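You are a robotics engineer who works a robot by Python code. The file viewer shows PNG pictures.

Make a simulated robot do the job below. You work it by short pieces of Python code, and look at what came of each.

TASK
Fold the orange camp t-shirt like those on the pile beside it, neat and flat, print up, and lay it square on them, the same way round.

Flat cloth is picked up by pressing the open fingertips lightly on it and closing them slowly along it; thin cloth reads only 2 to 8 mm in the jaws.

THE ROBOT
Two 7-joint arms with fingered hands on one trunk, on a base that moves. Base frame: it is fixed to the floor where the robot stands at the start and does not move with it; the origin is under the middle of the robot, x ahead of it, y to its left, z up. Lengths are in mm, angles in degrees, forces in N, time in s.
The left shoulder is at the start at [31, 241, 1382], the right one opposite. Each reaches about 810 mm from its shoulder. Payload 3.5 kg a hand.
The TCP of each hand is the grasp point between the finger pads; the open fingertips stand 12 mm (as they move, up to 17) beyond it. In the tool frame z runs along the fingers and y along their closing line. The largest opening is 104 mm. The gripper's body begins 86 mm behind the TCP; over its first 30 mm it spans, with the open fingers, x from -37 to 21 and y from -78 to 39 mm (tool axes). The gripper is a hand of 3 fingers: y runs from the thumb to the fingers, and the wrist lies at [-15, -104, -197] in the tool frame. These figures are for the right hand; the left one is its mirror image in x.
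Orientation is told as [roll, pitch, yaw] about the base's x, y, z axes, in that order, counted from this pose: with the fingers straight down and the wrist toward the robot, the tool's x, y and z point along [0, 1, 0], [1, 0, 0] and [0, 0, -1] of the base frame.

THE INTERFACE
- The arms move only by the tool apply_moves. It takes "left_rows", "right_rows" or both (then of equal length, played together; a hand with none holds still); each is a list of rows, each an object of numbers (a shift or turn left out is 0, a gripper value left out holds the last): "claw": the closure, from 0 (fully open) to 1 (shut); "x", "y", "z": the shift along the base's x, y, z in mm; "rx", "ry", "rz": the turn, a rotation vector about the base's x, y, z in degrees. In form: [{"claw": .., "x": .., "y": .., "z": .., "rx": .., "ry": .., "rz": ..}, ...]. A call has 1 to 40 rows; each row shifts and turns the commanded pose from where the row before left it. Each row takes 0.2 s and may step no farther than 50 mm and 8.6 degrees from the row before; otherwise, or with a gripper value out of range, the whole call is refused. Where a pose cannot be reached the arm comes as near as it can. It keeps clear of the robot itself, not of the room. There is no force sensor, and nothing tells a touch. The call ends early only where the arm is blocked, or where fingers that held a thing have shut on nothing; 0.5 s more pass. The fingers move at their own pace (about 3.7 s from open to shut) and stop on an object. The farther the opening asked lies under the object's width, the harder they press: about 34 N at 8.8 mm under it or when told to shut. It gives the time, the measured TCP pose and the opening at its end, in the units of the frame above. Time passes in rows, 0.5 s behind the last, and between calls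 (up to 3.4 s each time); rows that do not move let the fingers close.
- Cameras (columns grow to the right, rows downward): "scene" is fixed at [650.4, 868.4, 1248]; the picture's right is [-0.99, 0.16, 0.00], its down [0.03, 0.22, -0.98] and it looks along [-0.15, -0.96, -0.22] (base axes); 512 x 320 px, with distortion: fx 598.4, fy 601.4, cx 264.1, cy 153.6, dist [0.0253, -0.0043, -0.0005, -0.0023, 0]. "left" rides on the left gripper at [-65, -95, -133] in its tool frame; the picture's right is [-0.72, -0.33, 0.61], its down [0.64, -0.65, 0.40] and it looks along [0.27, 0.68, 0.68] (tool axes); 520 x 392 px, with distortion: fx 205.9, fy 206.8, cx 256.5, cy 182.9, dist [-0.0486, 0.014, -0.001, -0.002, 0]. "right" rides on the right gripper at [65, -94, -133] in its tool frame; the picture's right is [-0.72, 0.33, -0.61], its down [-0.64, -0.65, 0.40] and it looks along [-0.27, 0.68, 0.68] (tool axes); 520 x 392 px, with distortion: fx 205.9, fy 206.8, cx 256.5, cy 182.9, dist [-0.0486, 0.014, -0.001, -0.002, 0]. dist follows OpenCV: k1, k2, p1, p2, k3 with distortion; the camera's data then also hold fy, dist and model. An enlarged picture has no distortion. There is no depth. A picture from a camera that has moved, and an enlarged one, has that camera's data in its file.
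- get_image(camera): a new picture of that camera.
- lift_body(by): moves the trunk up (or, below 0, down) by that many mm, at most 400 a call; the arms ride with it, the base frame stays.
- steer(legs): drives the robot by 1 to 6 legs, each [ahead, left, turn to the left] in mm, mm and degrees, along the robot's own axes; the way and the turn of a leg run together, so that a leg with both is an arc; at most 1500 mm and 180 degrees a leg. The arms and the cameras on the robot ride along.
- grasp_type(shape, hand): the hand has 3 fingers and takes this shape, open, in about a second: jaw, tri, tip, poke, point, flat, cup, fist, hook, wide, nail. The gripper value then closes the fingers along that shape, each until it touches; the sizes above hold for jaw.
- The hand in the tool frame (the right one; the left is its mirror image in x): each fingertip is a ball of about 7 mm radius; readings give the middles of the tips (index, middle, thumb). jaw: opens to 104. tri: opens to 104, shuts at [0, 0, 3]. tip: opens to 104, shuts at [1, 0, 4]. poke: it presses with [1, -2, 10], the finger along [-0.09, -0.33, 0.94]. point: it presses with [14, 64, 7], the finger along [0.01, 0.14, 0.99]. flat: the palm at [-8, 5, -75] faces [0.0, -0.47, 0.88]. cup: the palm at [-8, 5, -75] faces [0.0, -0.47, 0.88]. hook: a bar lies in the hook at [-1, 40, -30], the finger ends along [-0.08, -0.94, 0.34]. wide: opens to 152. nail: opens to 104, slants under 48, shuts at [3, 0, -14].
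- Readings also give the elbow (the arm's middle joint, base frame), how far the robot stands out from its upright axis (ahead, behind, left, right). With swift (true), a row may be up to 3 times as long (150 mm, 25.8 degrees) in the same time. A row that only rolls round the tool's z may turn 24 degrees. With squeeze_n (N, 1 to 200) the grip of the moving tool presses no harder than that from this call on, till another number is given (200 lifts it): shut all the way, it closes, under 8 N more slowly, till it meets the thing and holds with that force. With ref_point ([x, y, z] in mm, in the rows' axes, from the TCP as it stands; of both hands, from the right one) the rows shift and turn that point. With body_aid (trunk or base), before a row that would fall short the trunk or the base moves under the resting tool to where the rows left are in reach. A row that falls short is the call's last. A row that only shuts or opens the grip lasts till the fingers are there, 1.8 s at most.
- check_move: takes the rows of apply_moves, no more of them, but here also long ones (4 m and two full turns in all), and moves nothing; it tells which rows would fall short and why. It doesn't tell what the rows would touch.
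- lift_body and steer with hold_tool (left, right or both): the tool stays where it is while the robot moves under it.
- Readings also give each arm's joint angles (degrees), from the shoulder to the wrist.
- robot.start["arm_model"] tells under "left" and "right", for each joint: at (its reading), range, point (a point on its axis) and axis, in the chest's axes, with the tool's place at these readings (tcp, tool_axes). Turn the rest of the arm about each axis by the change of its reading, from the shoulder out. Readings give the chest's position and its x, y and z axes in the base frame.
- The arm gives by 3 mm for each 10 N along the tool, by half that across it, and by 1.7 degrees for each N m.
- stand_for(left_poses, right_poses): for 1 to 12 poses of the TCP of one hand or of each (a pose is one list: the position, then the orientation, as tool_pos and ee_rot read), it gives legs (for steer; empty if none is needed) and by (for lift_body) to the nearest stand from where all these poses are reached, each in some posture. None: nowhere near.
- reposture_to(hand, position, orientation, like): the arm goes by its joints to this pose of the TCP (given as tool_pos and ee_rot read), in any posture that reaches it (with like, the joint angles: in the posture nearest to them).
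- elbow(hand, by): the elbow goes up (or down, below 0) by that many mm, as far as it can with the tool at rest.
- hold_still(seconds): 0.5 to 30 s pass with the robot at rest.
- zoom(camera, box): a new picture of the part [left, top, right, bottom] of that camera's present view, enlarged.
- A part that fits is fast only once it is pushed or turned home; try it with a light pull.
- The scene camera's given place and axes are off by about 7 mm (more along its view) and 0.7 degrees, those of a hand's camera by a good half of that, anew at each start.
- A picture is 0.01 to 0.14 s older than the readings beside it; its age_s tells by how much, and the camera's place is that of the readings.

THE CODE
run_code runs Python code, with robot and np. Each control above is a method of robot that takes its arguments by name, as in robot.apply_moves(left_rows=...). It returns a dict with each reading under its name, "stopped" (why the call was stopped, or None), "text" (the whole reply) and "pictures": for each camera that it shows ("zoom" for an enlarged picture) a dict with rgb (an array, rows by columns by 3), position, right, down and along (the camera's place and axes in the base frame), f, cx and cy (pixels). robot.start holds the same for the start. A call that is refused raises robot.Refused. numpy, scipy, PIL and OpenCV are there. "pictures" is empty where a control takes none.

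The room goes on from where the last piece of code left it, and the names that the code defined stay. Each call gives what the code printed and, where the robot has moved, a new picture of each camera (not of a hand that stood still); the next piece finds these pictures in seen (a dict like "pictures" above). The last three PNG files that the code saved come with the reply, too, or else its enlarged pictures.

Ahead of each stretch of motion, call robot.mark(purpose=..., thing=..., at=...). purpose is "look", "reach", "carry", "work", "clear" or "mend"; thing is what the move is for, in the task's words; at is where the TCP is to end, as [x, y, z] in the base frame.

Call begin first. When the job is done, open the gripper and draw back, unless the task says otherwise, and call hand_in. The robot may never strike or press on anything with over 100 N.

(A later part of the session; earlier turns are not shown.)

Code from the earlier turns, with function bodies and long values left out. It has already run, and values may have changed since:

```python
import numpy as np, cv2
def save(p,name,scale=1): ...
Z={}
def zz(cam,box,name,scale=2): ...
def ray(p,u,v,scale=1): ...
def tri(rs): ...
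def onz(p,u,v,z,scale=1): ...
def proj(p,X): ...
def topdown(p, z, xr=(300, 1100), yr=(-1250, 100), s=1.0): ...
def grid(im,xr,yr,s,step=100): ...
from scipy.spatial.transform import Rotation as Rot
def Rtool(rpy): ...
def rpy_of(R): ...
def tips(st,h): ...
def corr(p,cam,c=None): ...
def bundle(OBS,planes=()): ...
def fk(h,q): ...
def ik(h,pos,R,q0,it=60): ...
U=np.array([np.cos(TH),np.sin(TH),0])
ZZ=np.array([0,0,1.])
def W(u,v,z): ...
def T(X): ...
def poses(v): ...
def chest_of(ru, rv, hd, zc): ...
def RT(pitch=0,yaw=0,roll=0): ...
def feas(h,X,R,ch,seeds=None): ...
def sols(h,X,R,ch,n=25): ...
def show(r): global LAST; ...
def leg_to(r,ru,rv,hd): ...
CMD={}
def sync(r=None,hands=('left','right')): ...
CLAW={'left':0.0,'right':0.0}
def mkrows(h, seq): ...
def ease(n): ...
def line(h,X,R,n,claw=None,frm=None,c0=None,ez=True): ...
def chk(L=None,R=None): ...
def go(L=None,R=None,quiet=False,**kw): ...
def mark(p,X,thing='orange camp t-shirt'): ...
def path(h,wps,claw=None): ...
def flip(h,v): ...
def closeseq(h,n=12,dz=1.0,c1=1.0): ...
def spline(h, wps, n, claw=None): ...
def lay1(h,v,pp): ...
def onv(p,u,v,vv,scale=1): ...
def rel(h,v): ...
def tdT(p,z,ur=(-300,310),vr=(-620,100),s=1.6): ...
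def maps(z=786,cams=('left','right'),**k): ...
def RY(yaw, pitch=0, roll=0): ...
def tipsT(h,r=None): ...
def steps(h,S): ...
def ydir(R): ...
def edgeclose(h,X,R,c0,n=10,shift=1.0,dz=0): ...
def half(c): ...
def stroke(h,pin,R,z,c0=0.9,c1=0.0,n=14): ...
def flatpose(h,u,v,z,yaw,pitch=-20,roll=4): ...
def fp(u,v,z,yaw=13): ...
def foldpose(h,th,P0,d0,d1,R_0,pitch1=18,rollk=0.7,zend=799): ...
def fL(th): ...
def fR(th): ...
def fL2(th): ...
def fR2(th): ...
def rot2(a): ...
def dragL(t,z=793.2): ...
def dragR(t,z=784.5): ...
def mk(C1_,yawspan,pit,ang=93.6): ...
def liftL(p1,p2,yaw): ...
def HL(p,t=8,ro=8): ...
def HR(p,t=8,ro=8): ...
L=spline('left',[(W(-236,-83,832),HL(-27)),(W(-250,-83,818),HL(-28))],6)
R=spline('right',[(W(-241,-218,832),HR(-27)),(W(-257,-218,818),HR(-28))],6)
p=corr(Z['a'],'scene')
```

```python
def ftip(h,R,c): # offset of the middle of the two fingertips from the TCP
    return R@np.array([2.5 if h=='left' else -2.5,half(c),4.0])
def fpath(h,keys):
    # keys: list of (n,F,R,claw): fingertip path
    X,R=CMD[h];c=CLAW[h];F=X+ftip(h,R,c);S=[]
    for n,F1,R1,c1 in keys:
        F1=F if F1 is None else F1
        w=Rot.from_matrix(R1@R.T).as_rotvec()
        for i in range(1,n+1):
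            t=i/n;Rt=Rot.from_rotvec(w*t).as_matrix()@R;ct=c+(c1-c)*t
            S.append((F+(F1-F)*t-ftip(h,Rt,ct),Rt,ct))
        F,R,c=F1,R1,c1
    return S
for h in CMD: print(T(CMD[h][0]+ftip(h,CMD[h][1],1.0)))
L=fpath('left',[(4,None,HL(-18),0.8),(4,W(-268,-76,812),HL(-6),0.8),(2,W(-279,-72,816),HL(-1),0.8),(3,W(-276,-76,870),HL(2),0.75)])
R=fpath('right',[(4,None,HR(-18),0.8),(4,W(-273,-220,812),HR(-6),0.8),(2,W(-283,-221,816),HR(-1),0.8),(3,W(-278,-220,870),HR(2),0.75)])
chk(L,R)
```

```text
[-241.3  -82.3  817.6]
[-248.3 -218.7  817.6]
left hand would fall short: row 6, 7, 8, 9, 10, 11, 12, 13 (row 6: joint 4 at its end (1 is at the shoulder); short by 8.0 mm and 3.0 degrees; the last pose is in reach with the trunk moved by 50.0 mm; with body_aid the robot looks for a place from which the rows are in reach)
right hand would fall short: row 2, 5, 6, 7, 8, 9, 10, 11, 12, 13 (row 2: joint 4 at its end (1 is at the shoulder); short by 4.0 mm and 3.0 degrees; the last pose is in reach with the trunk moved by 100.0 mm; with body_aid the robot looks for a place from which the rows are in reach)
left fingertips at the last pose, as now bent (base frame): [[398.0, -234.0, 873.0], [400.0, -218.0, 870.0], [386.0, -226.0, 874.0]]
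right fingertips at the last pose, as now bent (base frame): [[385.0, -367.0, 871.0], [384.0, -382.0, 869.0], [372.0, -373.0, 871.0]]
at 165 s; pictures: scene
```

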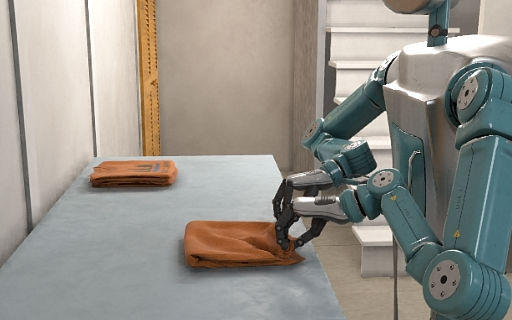

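```python
r=robot.lift_body(by=120,hold_tool='both');show(r)
old=dict(CMD);sync()
for h in CMD: print(T(CMD[h][0])-T(old[h][0]))
L=fpath('left',[(4,None,HL(-20),0.8),(4,W(-268,-76,812),HL(-12),0.8),(2,W(-279,-72,816),HL(-8),0.8),(3,W(-274,-76,865),HL(-4),0.75)])
R=fpath('right',[(4,None,HR(-20),0.8),(4,W(-273,-220,812),HR(-12),0.8),(2,W(-283,-221,816),HR(-8),0.8),(3,W(-276,-220,865),HR(-4),0.75)])
chk(L,R)
```

```text
t 167.3 stopped None base [37.2, -269.8, -3.8] chest [74.0, -273.4, 1241.6]
left T [-249.6  -83.2  817.2] rot [-8.1, -27.8, -11.7] gap 5.6 tips [[-4.6, 7.1, 3.2], [11.1, 6.2, 3.0], [-0.2, -6.6, 1.4]] q [24.6, 34.9, -78.2, 114.7, -39.5, -62.0, 90.7] elb [210.0, 109.0, 992.0]
right T [-256.8 -217.4  816.8] rot [8.1, -27.7, 4.2] gap 0.0 tips [[5.5, 4.0, 4.7], [-10.4, 3.7, 4.7], [0.2, -7.8, 3.1]] q [42.9, 38.6, -100.8, 116.8, -37.2, -71.2, 106.0] elb [215.0, -690.0, 1034.0]
[ 0.4 -0.2 -0.8]
[ 0.2  0.6 -1.2]
every row is in reach
left fingertips at the last pose, as now bent (base frame): [[400.0, -234.0, 867.0], [402.0, -219.0, 865.0], [387.0, -226.0, 867.0]]
right fingertips at the last pose, as now bent (base frame): [[387.0, -368.0, 865.0], [386.0, -383.0, 863.0], [374.0, -374.0, 864.0]]
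at 167 s; pictures: scene
```

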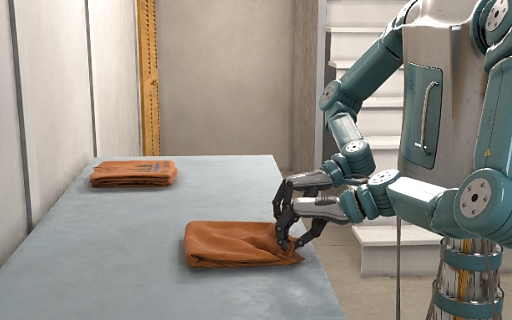

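```python
mark('clear',L[-1][0])
r=go(L[:4],R[:4])
zz('scene',[235,200,335,280],'a',2);zz('left',[220,60,510,310],'b',2);zz('right',[10,60,300,310],'c',2)
```

```text
t 168.6 stopped None base [37.2, -269.8, -3.8] chest [74.1, -273.4, 1241.5]
left T [-258.8  -81.6  815.8] rot [-7.9, -20.4, -11.7] gap 19.9 tips [[-5.3, 16.3, 4.1], [11.1, 17.0, 3.9], [0.0, -18.0, 3.3]] q [26.5, 35.3, -77.3, 118.0, -27.6, -65.1, 84.7] elb [218.0, 110.0, 996.0]
right T [-266.  -218.9  815.5] rot [8.0, -20.3, 4.2] gap 20.6 tips [[6.2, 18.2, 4.4], [-10.4, 18.5, 4.0], [0.2, -17.2, 2.4]] q [44.8, 39.4, -99.3, 120.2, -26.1, -71.2, 101.3] elb [221.0, -694.0, 1041.0]
left err [0.3 0.3 1. ]
right err [ 0.3 -0.2  1.1]
at 169 s; pictures: scene, right, left, a.png, b.png, c.png
```

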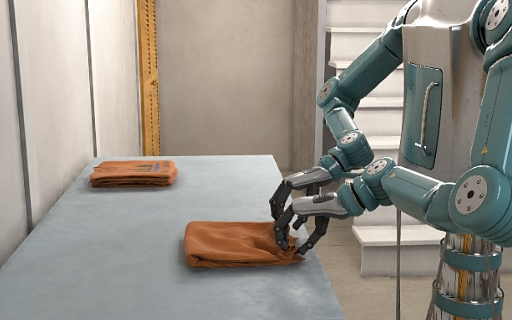

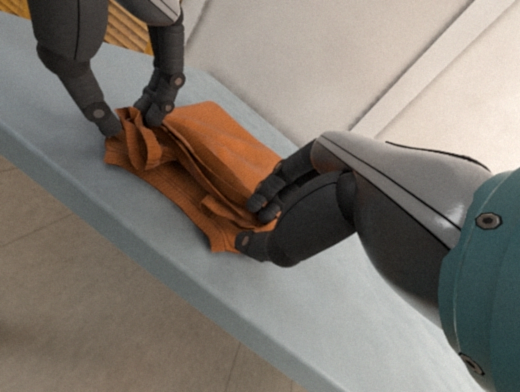

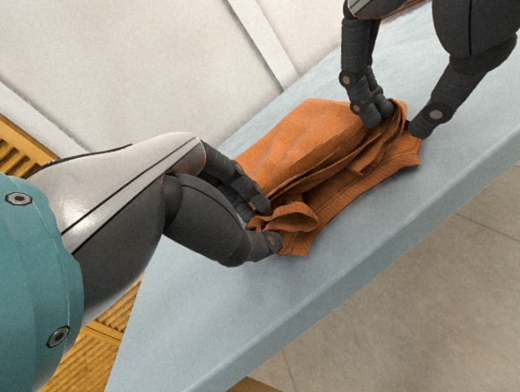

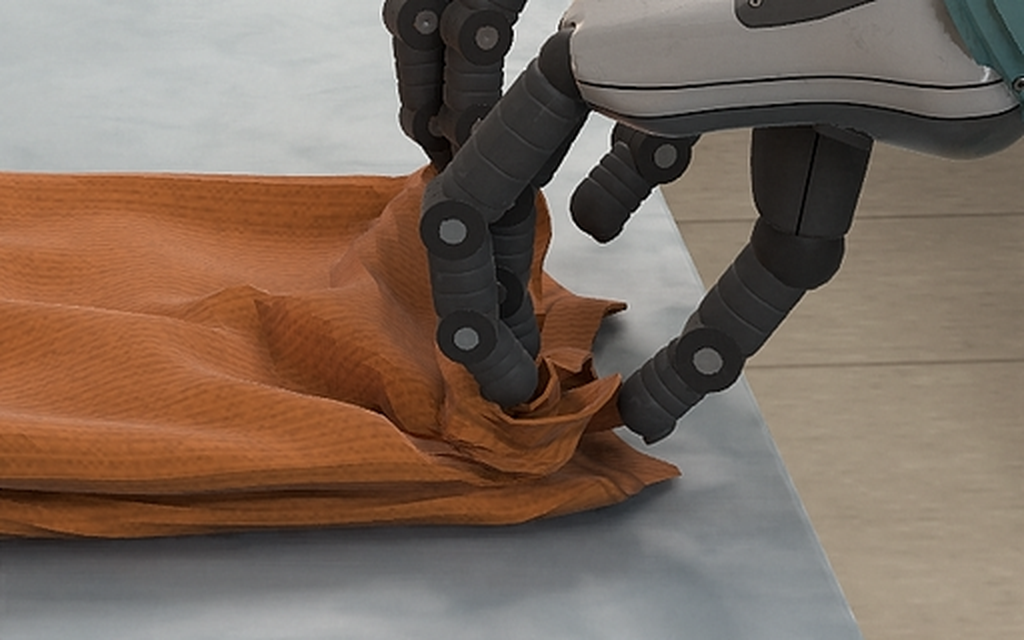

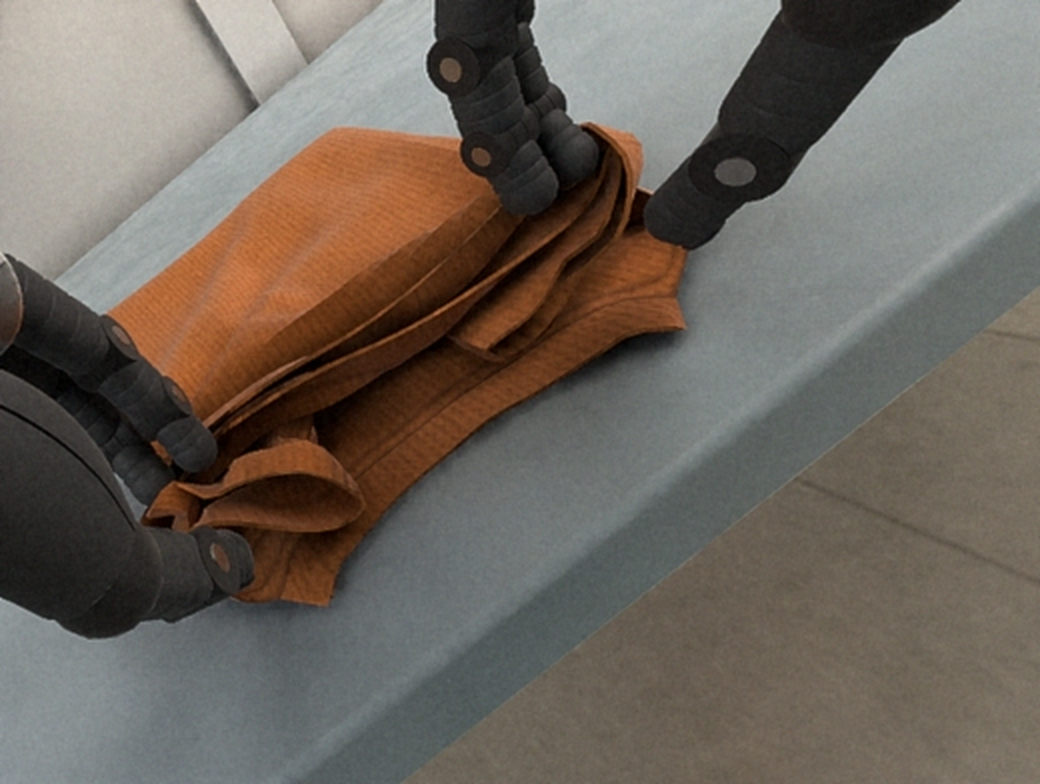

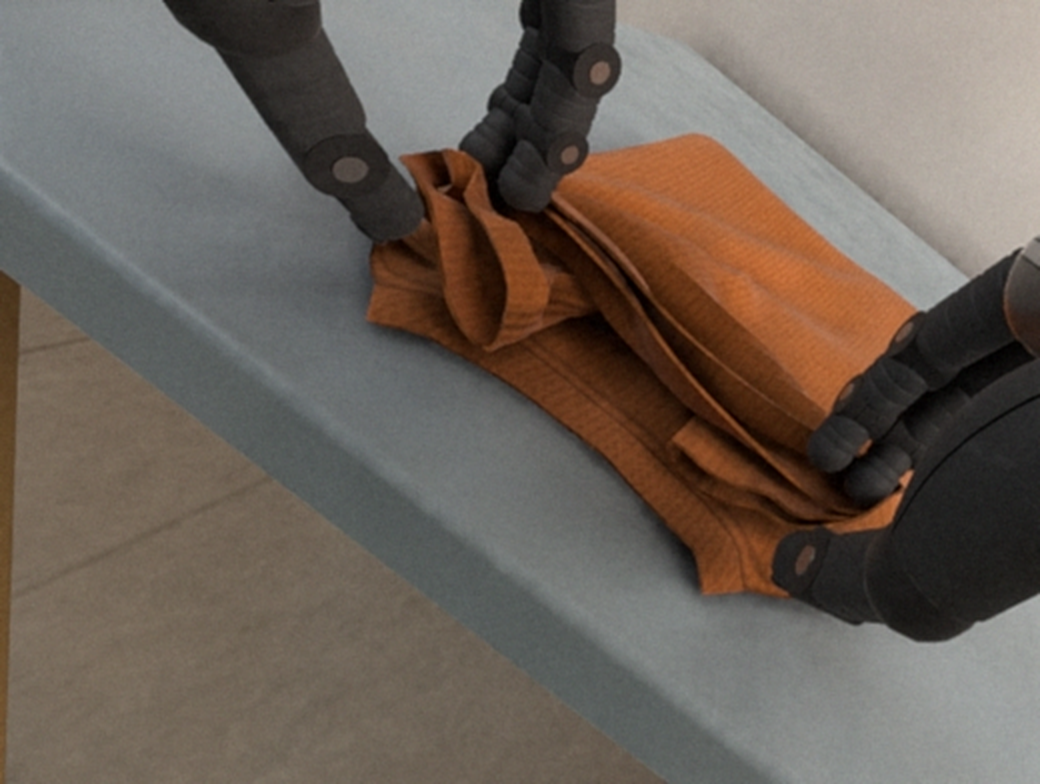

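```python
L=fpath('left',[(1,W(-247,-82,824),HL(-19),0.8),(2,W(-247,-82,852),HL(-14),0.8),(2,W(-228,-82,876),HL(-8),0.8),(1,W(-222,-82,879),HL(-6),0.8)])
R=fpath('right',[(1,W(-254,-219,824),HR(-19),0.8),(2,W(-254,-219,852),HR(-14),0.8),(2,W(-230,-219,876),HR(-8),0.8),(1,W(-222,-219,879),HR(-6),0.8)])
mark('clear',L[-1][0])
r=go(L,R)
zz('scene',[170,195,320,290],'a',2);zz('left',[220,100,490,350],'b',2);zz('right',[30,100,300,350],'c',2)
```

```text
t 170.3 stopped None base [37.3, -269.8, -3.8] chest [74.0, -273.4, 1242.2]
left T [-239.5  -81.4  882.2] rot [-7.8, -6.3, -11.8] gap 19.9 tips [[-5.3, 16.3, 4.1], [11.1, 17.0, 3.9], [0.0, -18.0, 3.3]] q [39.3, 33.6, -69.3, 125.6, 6.2, -79.8, 71.4] elb [274.0, 99.0, 1024.0]
right T [-239.7 -219.8  883. ] rot [8.2, -6.3, 4.2] gap 21.3 tips [[6.2, 18.2, 4.4], [-10.4, 18.5, 4.0], [0.2, -17.2, 2.4]] q [58.5, 40.5, -90.0, 127.3, 10.3, -74.8, 88.5] elb [264.0, -701.0, 1090.0]
left err [ 0.5 -0.   0.8]
right err [ 0.4 -0.2  1.6]
at 170 s; pictures: scene, right, left, a.png, b.png, c.png
```

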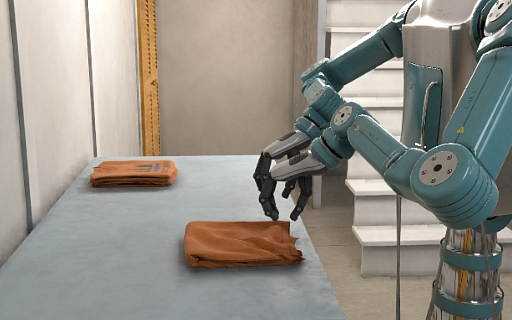

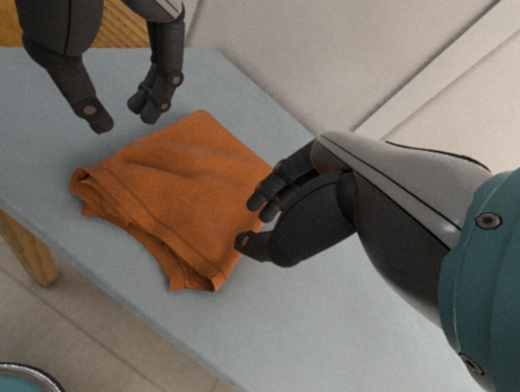

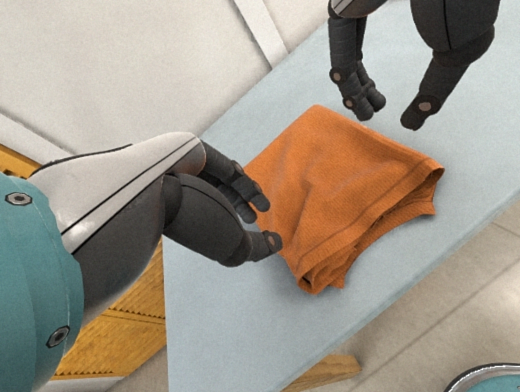

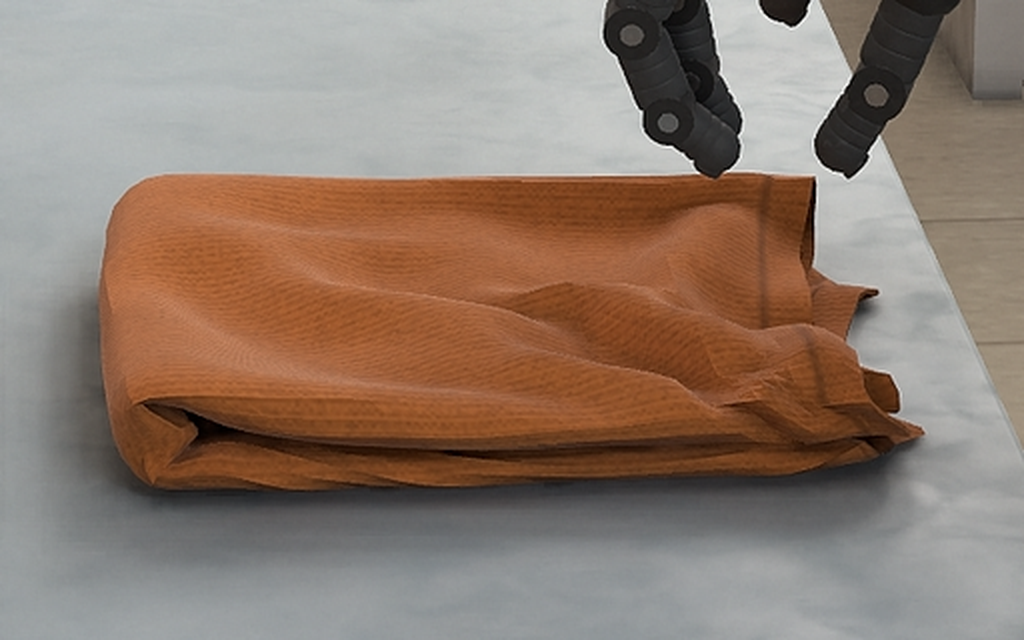

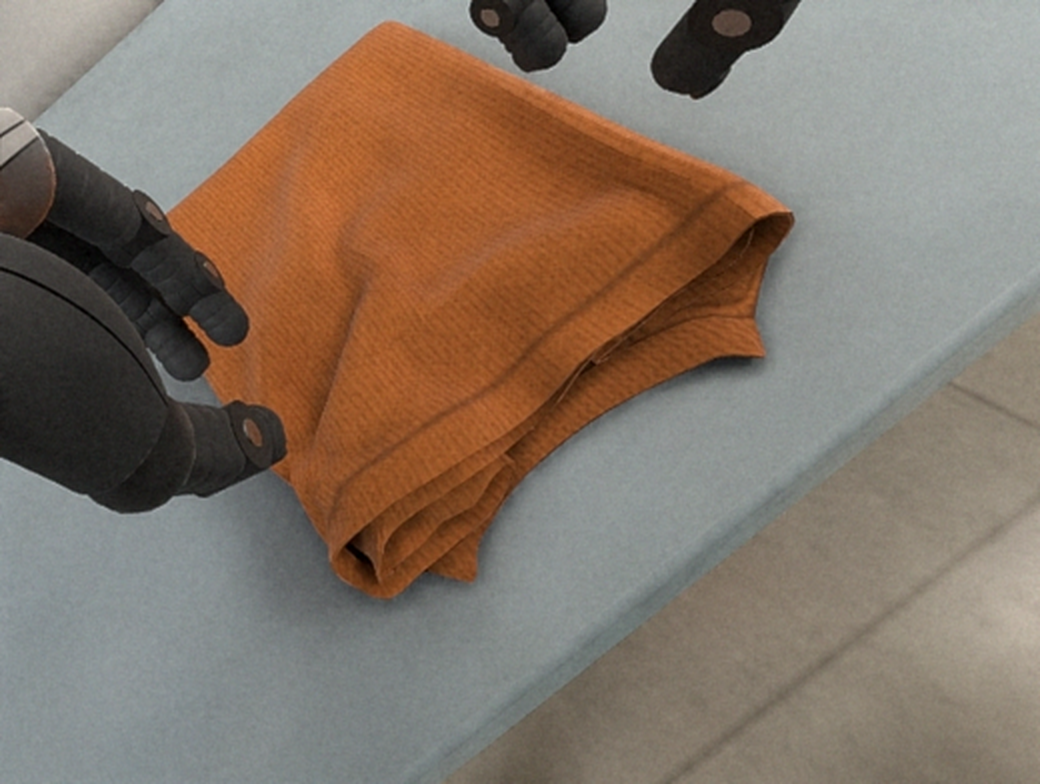

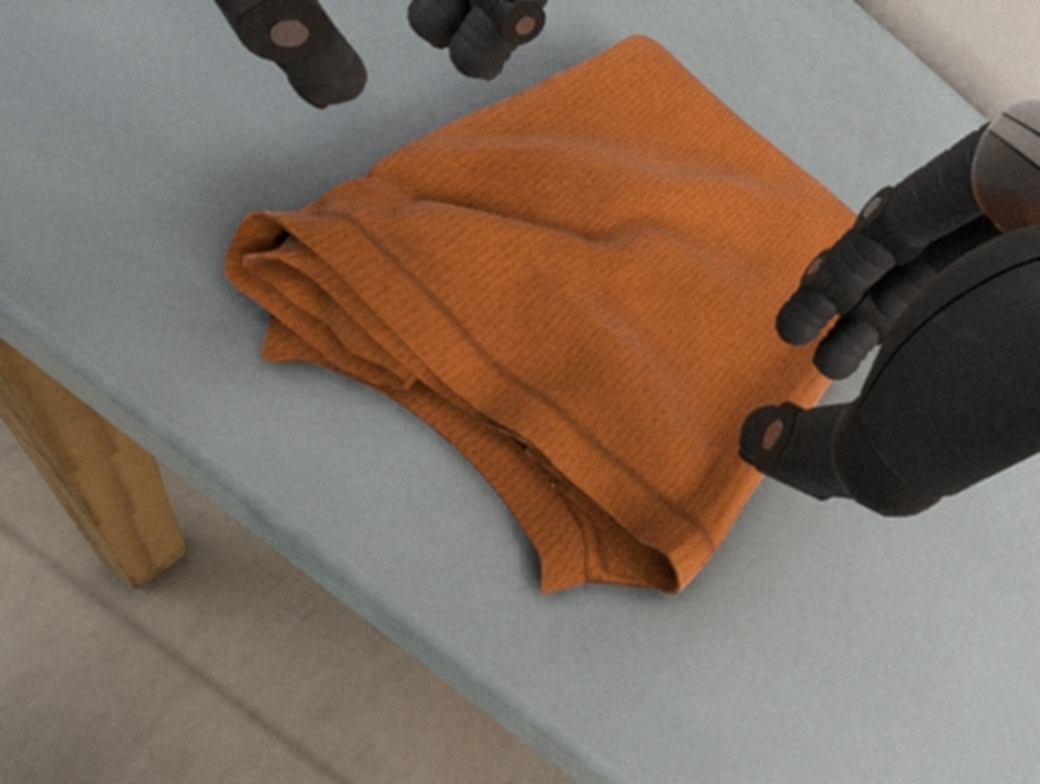

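```python
maps(803,ur=(-320,30),vr=(-320,20),s=2.6)
pl=corr(Z['b'],'left');pr=corr(Z['c'],'right');ps=corr(Z['a'],'scene')
def t3(*a):
    X,e=tri([ray(p,u,v,2) for p,u,v in a]);return T(X),e
print('tipL',t3((pl,474,581),(pr,263,358),(ps,924,434)))
print('tipR',t3((pl,764,356),(pr,544,592),(ps,877,292)))
print('hemR',t3((pl,793,215),(pr,679,590),(ps,814,178)))
print('hemL',t3((pl,336,552),(pr,250,214)))
print('foldR',t3((pl,388,21),(ps,140,180)))
print('foldL',t3((pr,640,36),(ps,135,402)))
```

```text
tipL (array([-284.1,  -93.2,  780.5]), [0.5, 0.2, 0.3])
tipR (array([-286.2, -207. ,  782. ]), [0.5, 0.3, 0.3])
hemR (array([-270.4, -237.9,  809.6]), [0.8, 1.1, 1.3])
hemL (array([-266.4,  -67.5,  815.3]), [1.8, 1.8])
foldR (array([ -48.6, -254.6,  809.1]), [0.1, 0.1])
foldL (array([-54.9, -56.6, 811.3]), [1.0, 1.0])
at 170 s; pictures: m_left.png, m_right.png
```

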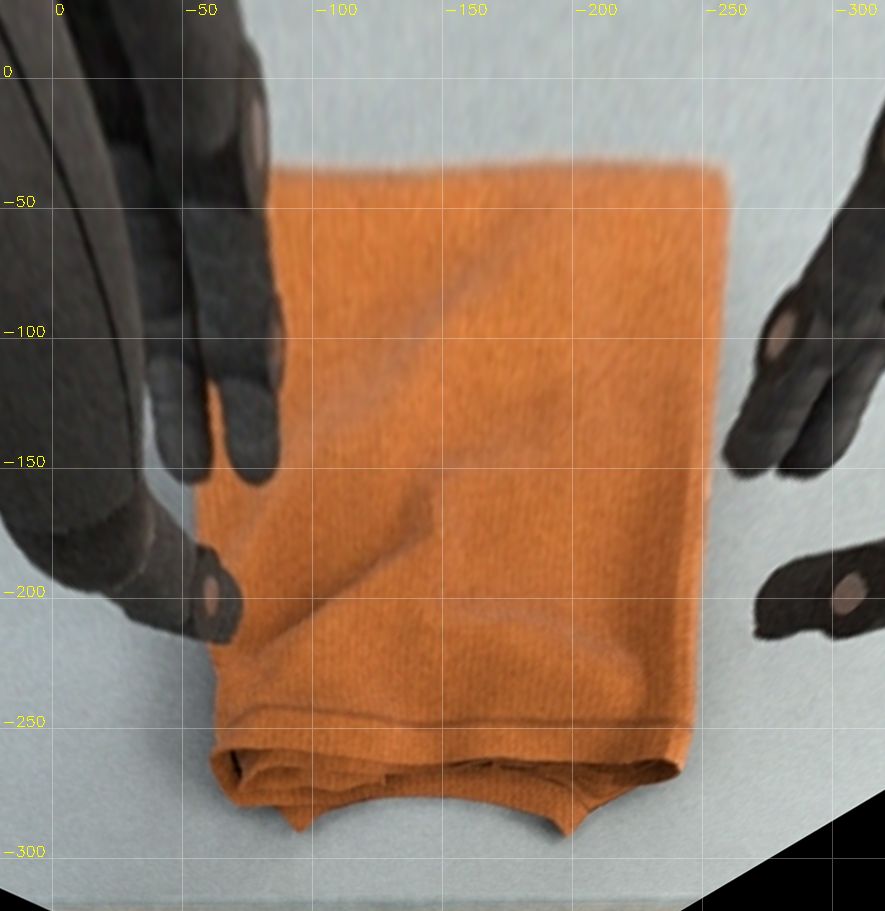

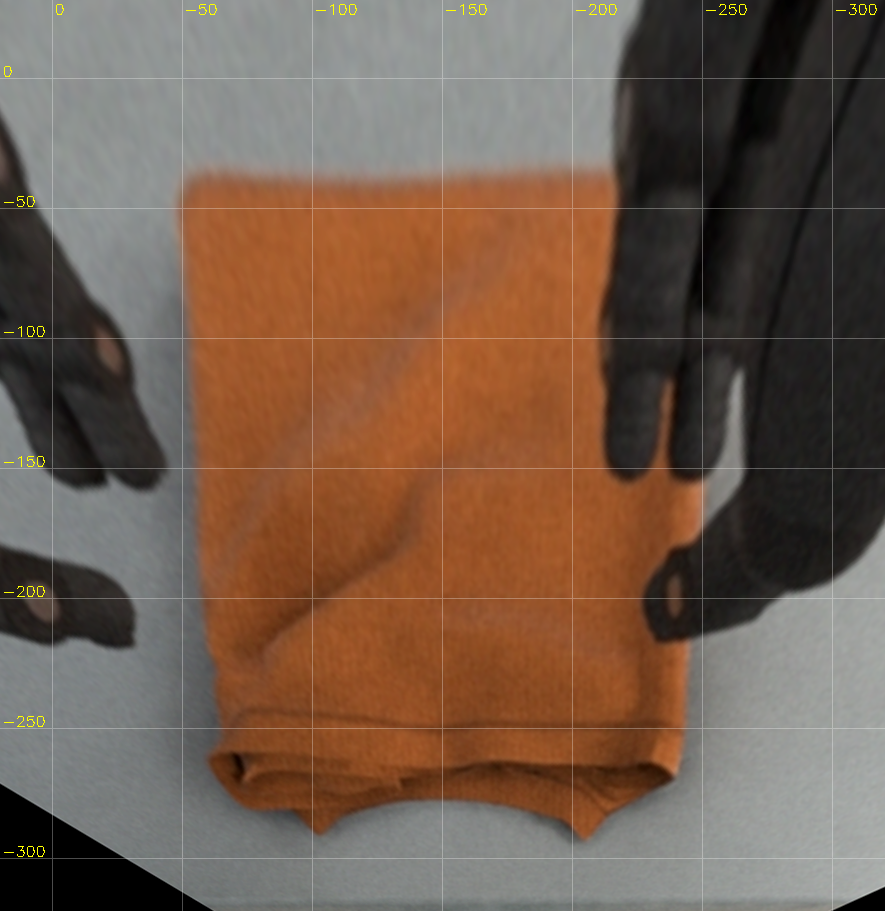

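```python
pl=corr(robot.get_image(camera='left')['pictures']['left'],'left');pr=corr(robot.get_image(camera='right')['pictures']['right'],'right')
print('leg right foot',T(onz(pl,355,365,0)),'leg left foot',T(onz(pr,50,283,0)))
def thumb(h,R,c): return R@np.array([0,-half(c)-0.7,2.6])
def camp(h,X,R): return T(X+R@np.array([-65 if h=='left' else 65,-95,-133]))
for p_ in (5,13,-10,-40):
    print(p_,camp('left',W(0,-88,800),HL(p_)),camp('right',W(0,-220,800),HR(p_)))
TL=W(-86,-86,795);TR=W(-82,-223,795)
RLg,RRg=HL(5),HR(5)
XL=TL-thumb('left',RLg,0.5);XR=TR-thumb('right',RRg,0.5)
print(T(XL),T(XR),T(XL+ftip('left',RLg,0.5)),T(XR+ftip('right',RRg,0.5)))
L=spline('left',[(XL+W(-60,0,0)-W(0,0,0)+ZZ*72,HL(2)),(XL+ZZ*36,RLg)],8,0.5);R=spline('right',[(XR+W(-60,0,0)-W(0,0,0)+ZZ*72,HR(2)),(XR+ZZ*36,RRg)],8,0.5)
print(steps('left',L));chk(L,R)
zz('left',[290,290,520,392],'a',2)
```

```text
leg right foot [-264.4  102.1    0. ] leg left foot [-268.8   88.1    0. ]
5 [ -88.  -121.9  948.5] [ -88.  -186.1  948.5]
13 [ -66.7 -124.9  958.5] [ -66.7 -183.1  958.5]
-10 [-123.2 -117.   922.1] [-123.2 -191.   922.1]
-40 [-168.  -110.7  846.8] [-168.  -197.3  846.8]
[-52.3 -90.4 794.6] [ -48.3 -218.6  794.6] [-19.7 -93.  787.4] [ -15.7 -216.   787.4]
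(np.float64(29.928815038298904), np.float64(1.8010640088945842))
every row is in reach
left fingertips at the last pose, as now bent (base frame): [[649.0, -268.0, 827.0], [652.0, -252.0, 825.0], [616.0, -255.0, 830.0]]
right fingertips at the last pose, as now bent (base frame): [[647.0, -380.0, 827.0], [648.0, -396.0, 825.0], [611.0, -388.0, 830.0]]
at 170 s; pictures: scene, a.png
```

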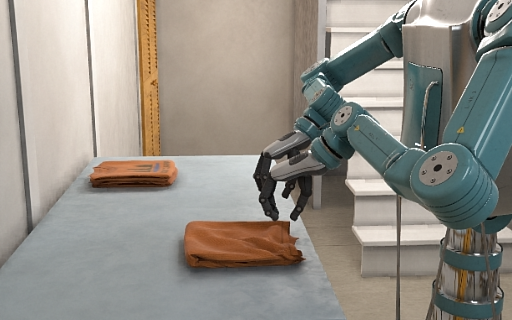

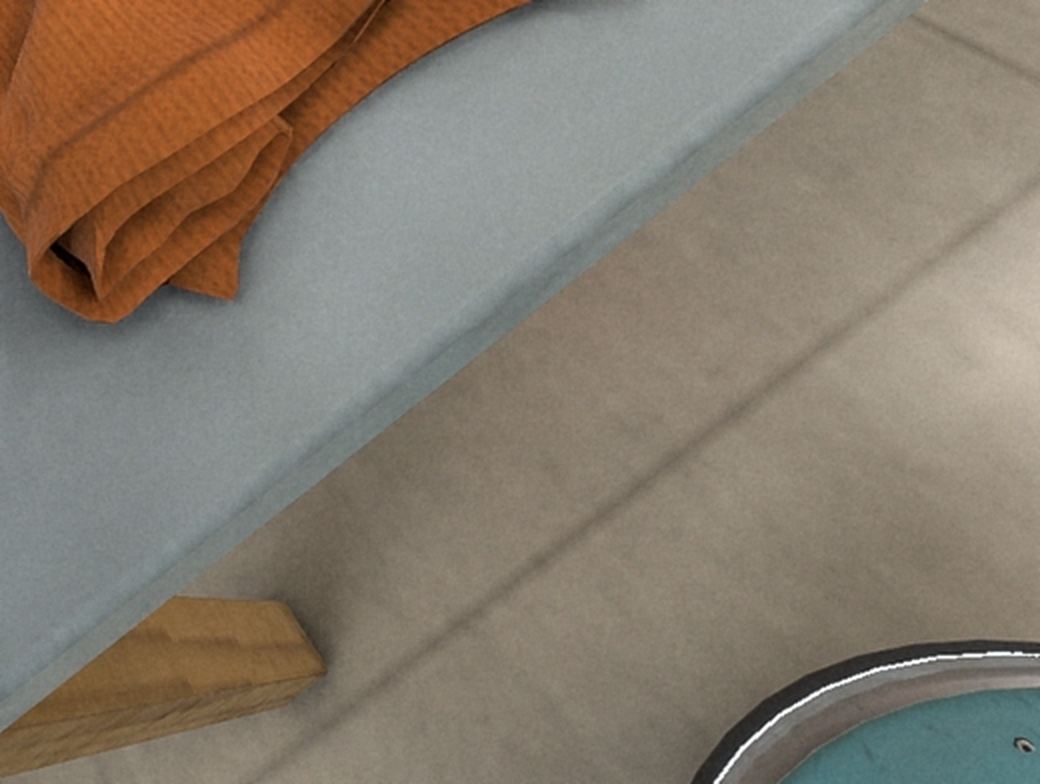

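```python
TL=W(-86,-83,795);TR=W(-82,-227,795)
RLg,RRg=HL(4),HR(4)
XL=TL-thumb('left',RLg,0.5);XR=TR-thumb('right',RRg,0.5)
print(T(XL),T(XR),T(XL+ftip('left',RLg,0.5)),T(XR+ftip('right',RRg,0.5)))
L=spline('left',[(XL-U*60+ZZ*72,HL(2)),(XL+ZZ*36,RLg)],9,0.5);R=spline('right',[(XR-U*60+ZZ*72,HR(2)),(XR+ZZ*36,RRg)],9,0.5)
mark('reach',XL)
r=go(L,R)
zz('scene',[150,185,300,285],'a',2);maps(803,ur=(-200,60),vr=(-320,20),s=2.6)
```

```text
[-52.3 -87.4 795.2] [ -48.3 -222.6  795.2] [-19.6 -90.  788.6] [ -15.6 -220.   788.6]
t 172.8 stopped None base [37.2, -269.8, -3.8] chest [73.8, -273.3, 1242.9]
left T [-51.5 -86.5 832.4] rot [-8.0, 3.6, -11.7] gap 51.4 tips [[-6.6, 33.2, 4.3], [11.0, 33.1, 3.9], [0.1, -33.4, 2.8]] q [57.4, 14.3, -64.5, 66.7, 33.8, -56.5, 45.5] elb [354.0, -1.0, 1065.0]
right T [ -48.1 -223.2  832.2] rot [7.9, 3.5, 4.5] gap 51.4 tips [[6.0, 32.4, 4.5], [-9.9, 33.9, 4.2], [0.9, -33.6, 2.7]] q [69.9, 20.8, -87.8, 67.9, 47.0, -46.4, 55.6] elb [335.0, -612.0, 1115.0]
left err [0.8 0.9 1.2]
right err [ 0.2 -0.5  1. ]
at 173 s; pictures: scene, right, left, a.png, m_left.png, m_right.png
```

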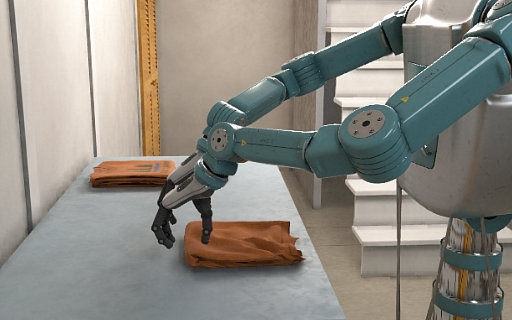

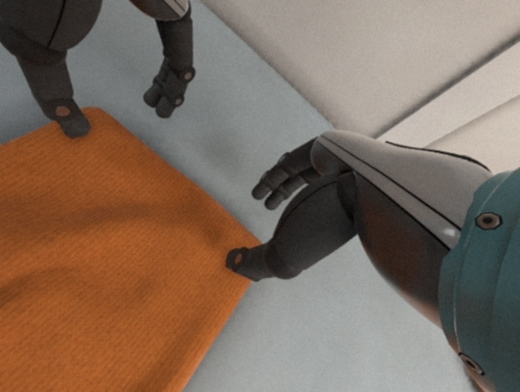

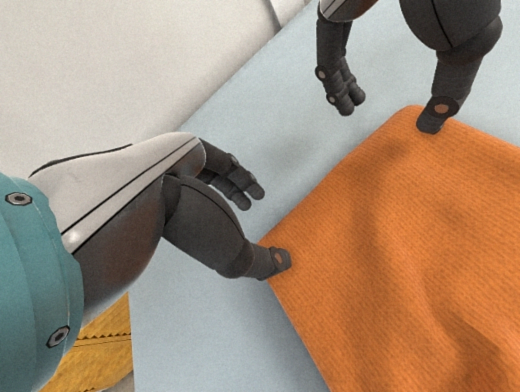

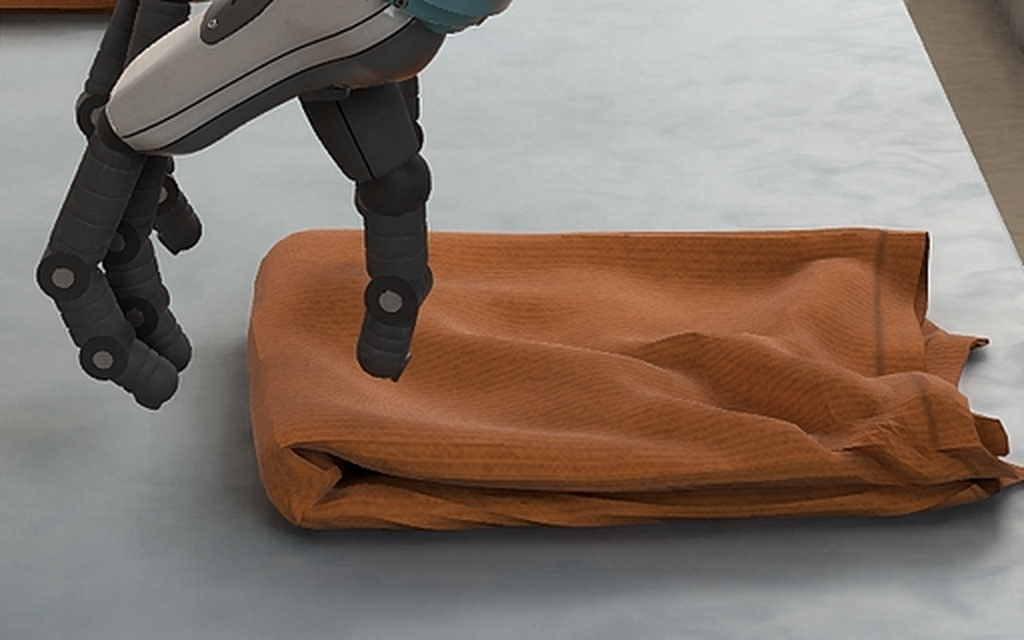

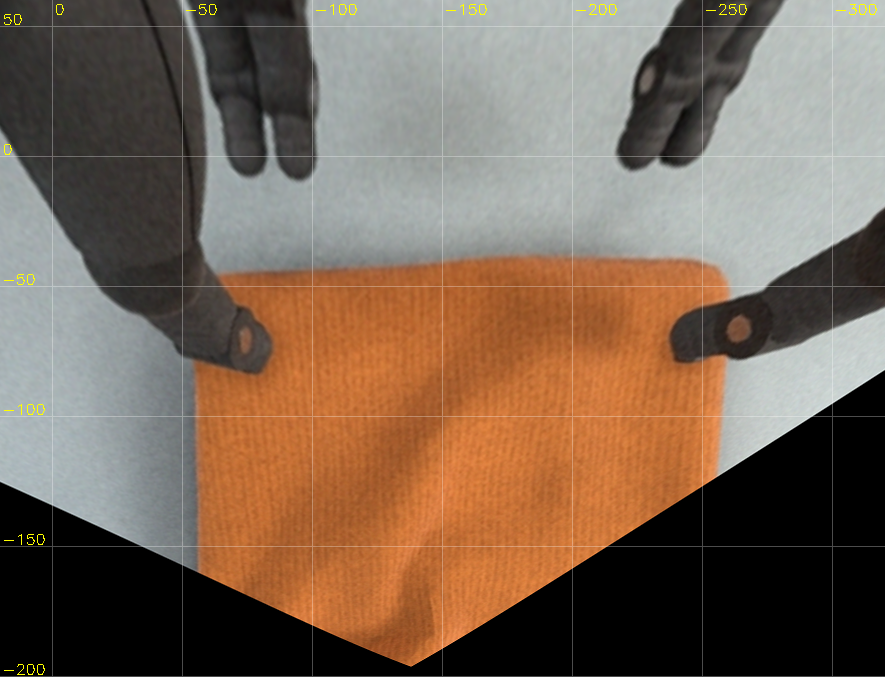

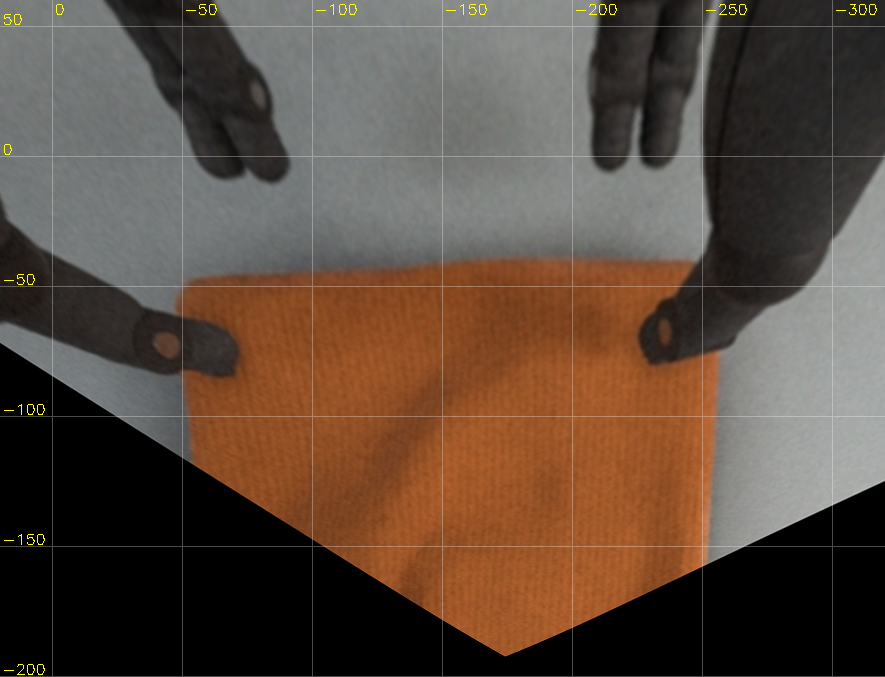

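```python
XL=XL-ZZ*1.2-U*1;XR=XR-ZZ*1.2
r=go(line('left',XL,RLg,5),line('right',XR,RRg,5))
print(tipsT('left'),tipsT('right'))
zz('scene',[145,215,245,285],'a',2);zz('left',[310,60,470,190],'b',2);zz('right',[40,60,200,190],'c',2)
```

```text
t 174.3 stopped None base [37.2, -269.8, -3.8] chest [73.2, -273.3, 1243.1]
left T [-52.5 -86.9 796.6] rot [-8.0, 3.7, -11.7] gap 52.1 tips [[-6.6, 33.2, 4.3], [11.0, 33.1, 3.9], [0.1, -33.4, 2.8]] q [55.2, 11.7, -64.9, 59.7, 32.6, -50.8, 43.9] elb [348.0, -14.0, 1055.0]
right T [ -47.9 -223.3  796.3] rot [7.9, 3.6, 4.6] gap 51.8 tips [[6.0, 32.4, 4.5], [-9.9, 33.9, 4.2], [0.9, -33.6, 2.7]] q [66.4, 17.7, -87.9, 60.6, 46.2, -41.6, 53.5] elb [332.0, -596.0, 1097.0]
left err [0.8 0.5 2.6]
right err [ 0.4 -0.6  2.3]
[[-20.9 -98.5 791.1]
 [-18.7 -81.2 789.1]
 [-85.7 -82.5 796. ]] [[ -17.1 -212.1  790.6]
 [ -13.4 -227.6  788.7]
 [ -81.4 -226.9  795.9]]
at 175 s; pictures: scene, right, left, a.png, b.png, c.png
```

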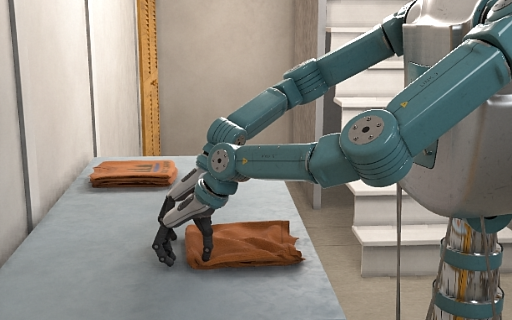

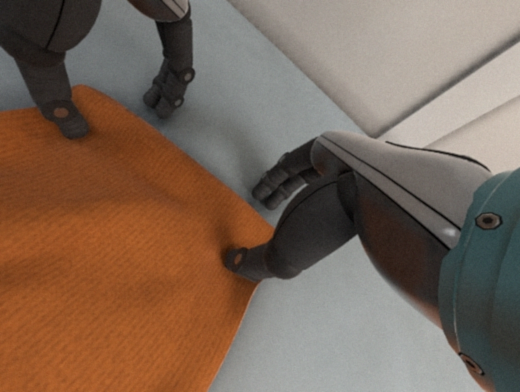

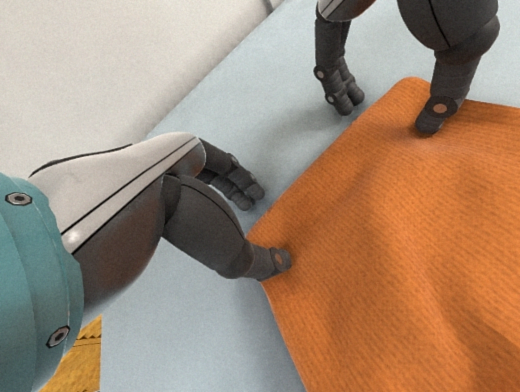

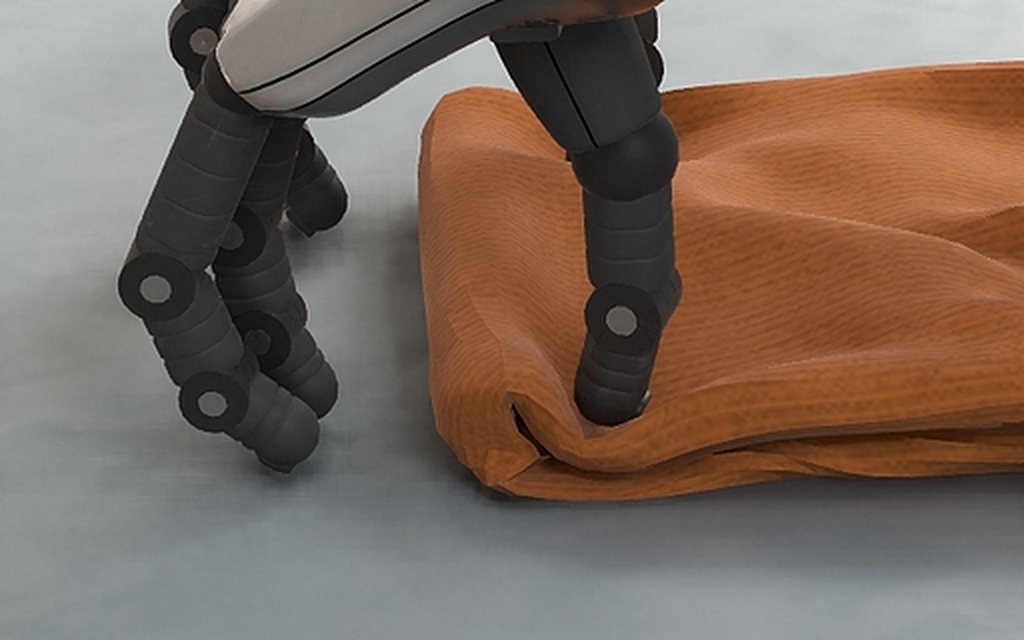

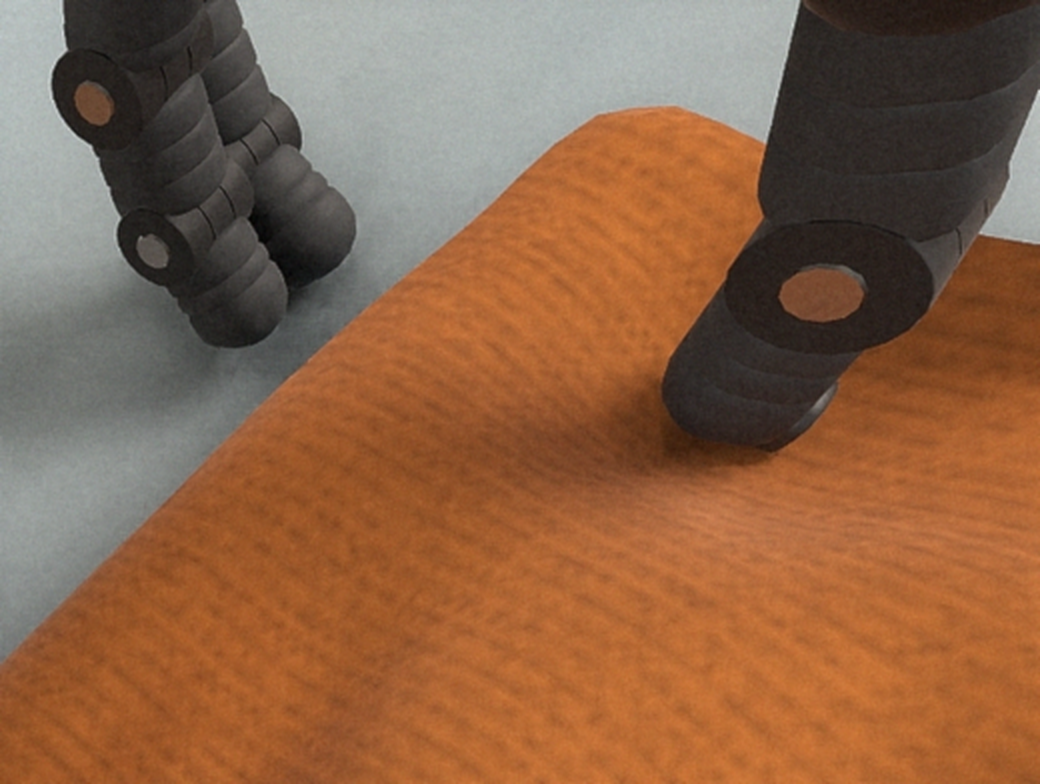

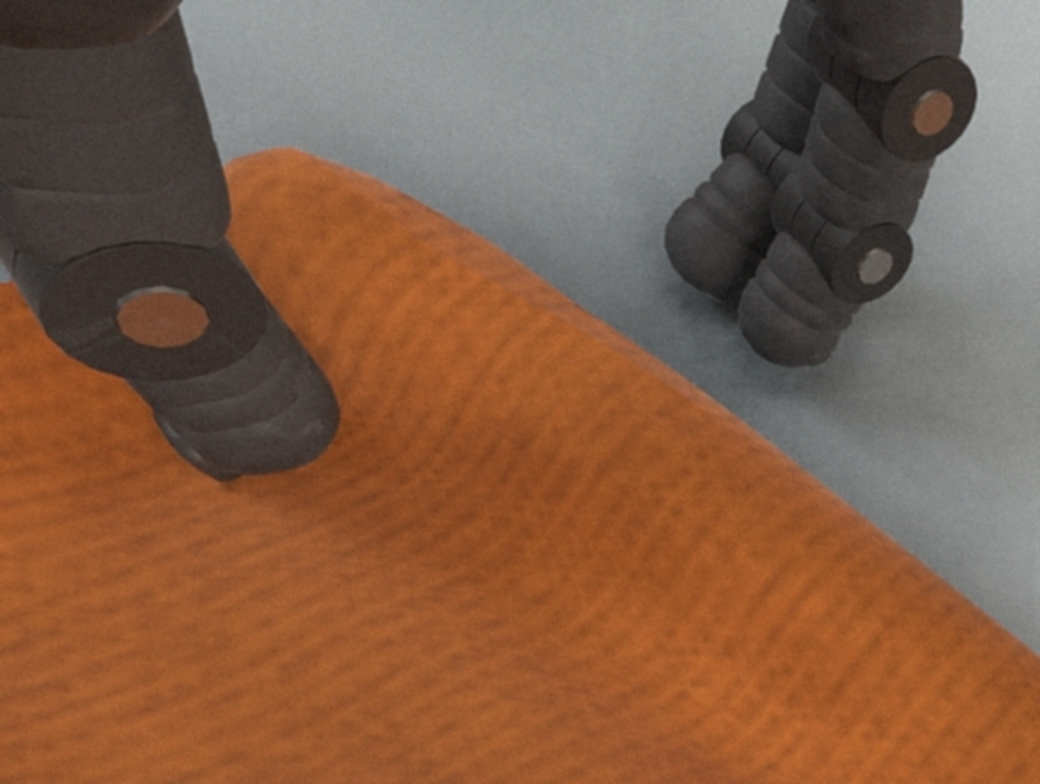

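```python
def thumbclose(h,H,p0,p1,c0,c1,n,dz=0):
    X,R=CMD[h];Tp=X+thumb(h,R,c0);S=[]
    for i in range(1,n+1):
        t=i/n;c=c0+(c1-c0)*t;Rt=H(p0+(p1-p0)*t**2)
        S.append((Tp+ZZ*dz*t-thumb(h,Rt,c),Rt,c))
    X,R,_=S[-1]
    return S+[(X,R,1.0)]*3
L=thumbclose('left',HL,4,10,0.5,0.93,12,-0.3);R=thumbclose('right',HR,4,10,0.5,0.93,12,-0.3)
for s in L[::3]: print(T(s[0]),T(s[0]+ftip('left',s[1],min(s[2],0.93))))
chk(L,R)
mark('reach',L[-1][0])
r=go(L,R,squeeze_n=10)
print(tipsT('left'),tipsT('right'))
zz('scene',[145,215,245,285],'a',2);zz('left',[310,60,470,190],'b',2);zz('right',[40,60,200,190],'c',2)
```

```text
[-55.2 -87.1 794.1] [-24.3 -89.5 787.6]
[-60.6 -86.3 794.1] [-35.3 -88.  787.7]
[-66.1 -85.6 794. ] [-46.4 -86.4 787.6]
[-71.6 -84.8 793.9] [-57.6 -84.8 787.6]
[-75.2 -84.3 794. ] [-65.  -83.8 787.9]
every row is in reach
left fingertips at the last pose, as now bent (base frame): [[642.0, -263.0, 786.0], [645.0, -247.0, 784.0], [578.0, -244.0, 798.0]]
right fingertips at the last pose, as now bent (base frame): [[639.0, -384.0, 787.0], [641.0, -401.0, 784.0], [574.0, -395.0, 798.0]]
t 178.6 stopped None base [37.3, -269.8, -3.8] chest [73.3, -273.3, 1243.0]
left T [-74.9 -84.4 796.7] rot [-8.2, 9.9, -12.0] gap 7.7 tips [[-5.9, 7.5, 4.3], [11.6, 8.2, 4.6], [-0.7, -12.0, 2.1]] q [55.5, 12.4, -64.4, 61.7, 37.6, -57.1, 41.8] elb [348.0, -11.0, 1056.0]
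right T [ -69.4 -225.5  796.5] rot [8.1, 9.5, 4.3] gap 12.6 tips [[5.7, 10.4, 3.3], [-11.0, 11.5, 3.6], [0.7, -9.4, 1.1]] q [67.0, 18.5, -87.4, 62.7, 52.1, -47.0, 50.6] elb [332.0, -600.0, 1100.0]
left err [ 0.3 -0.1  2.7]
right err [0.8 0.2 2.5]
[[-69.1 -91.8 792. ]
 [-66.4 -74.7 789.2]
 [-87.1 -83.6 796.8]] [[ -60.5 -218.1  792.4]
 [ -57.5 -234.4  789.6]
 [ -78.9 -226.   797.1]]
at 180 s; pictures: scene, right, left, a.png, b.png, c.png
```

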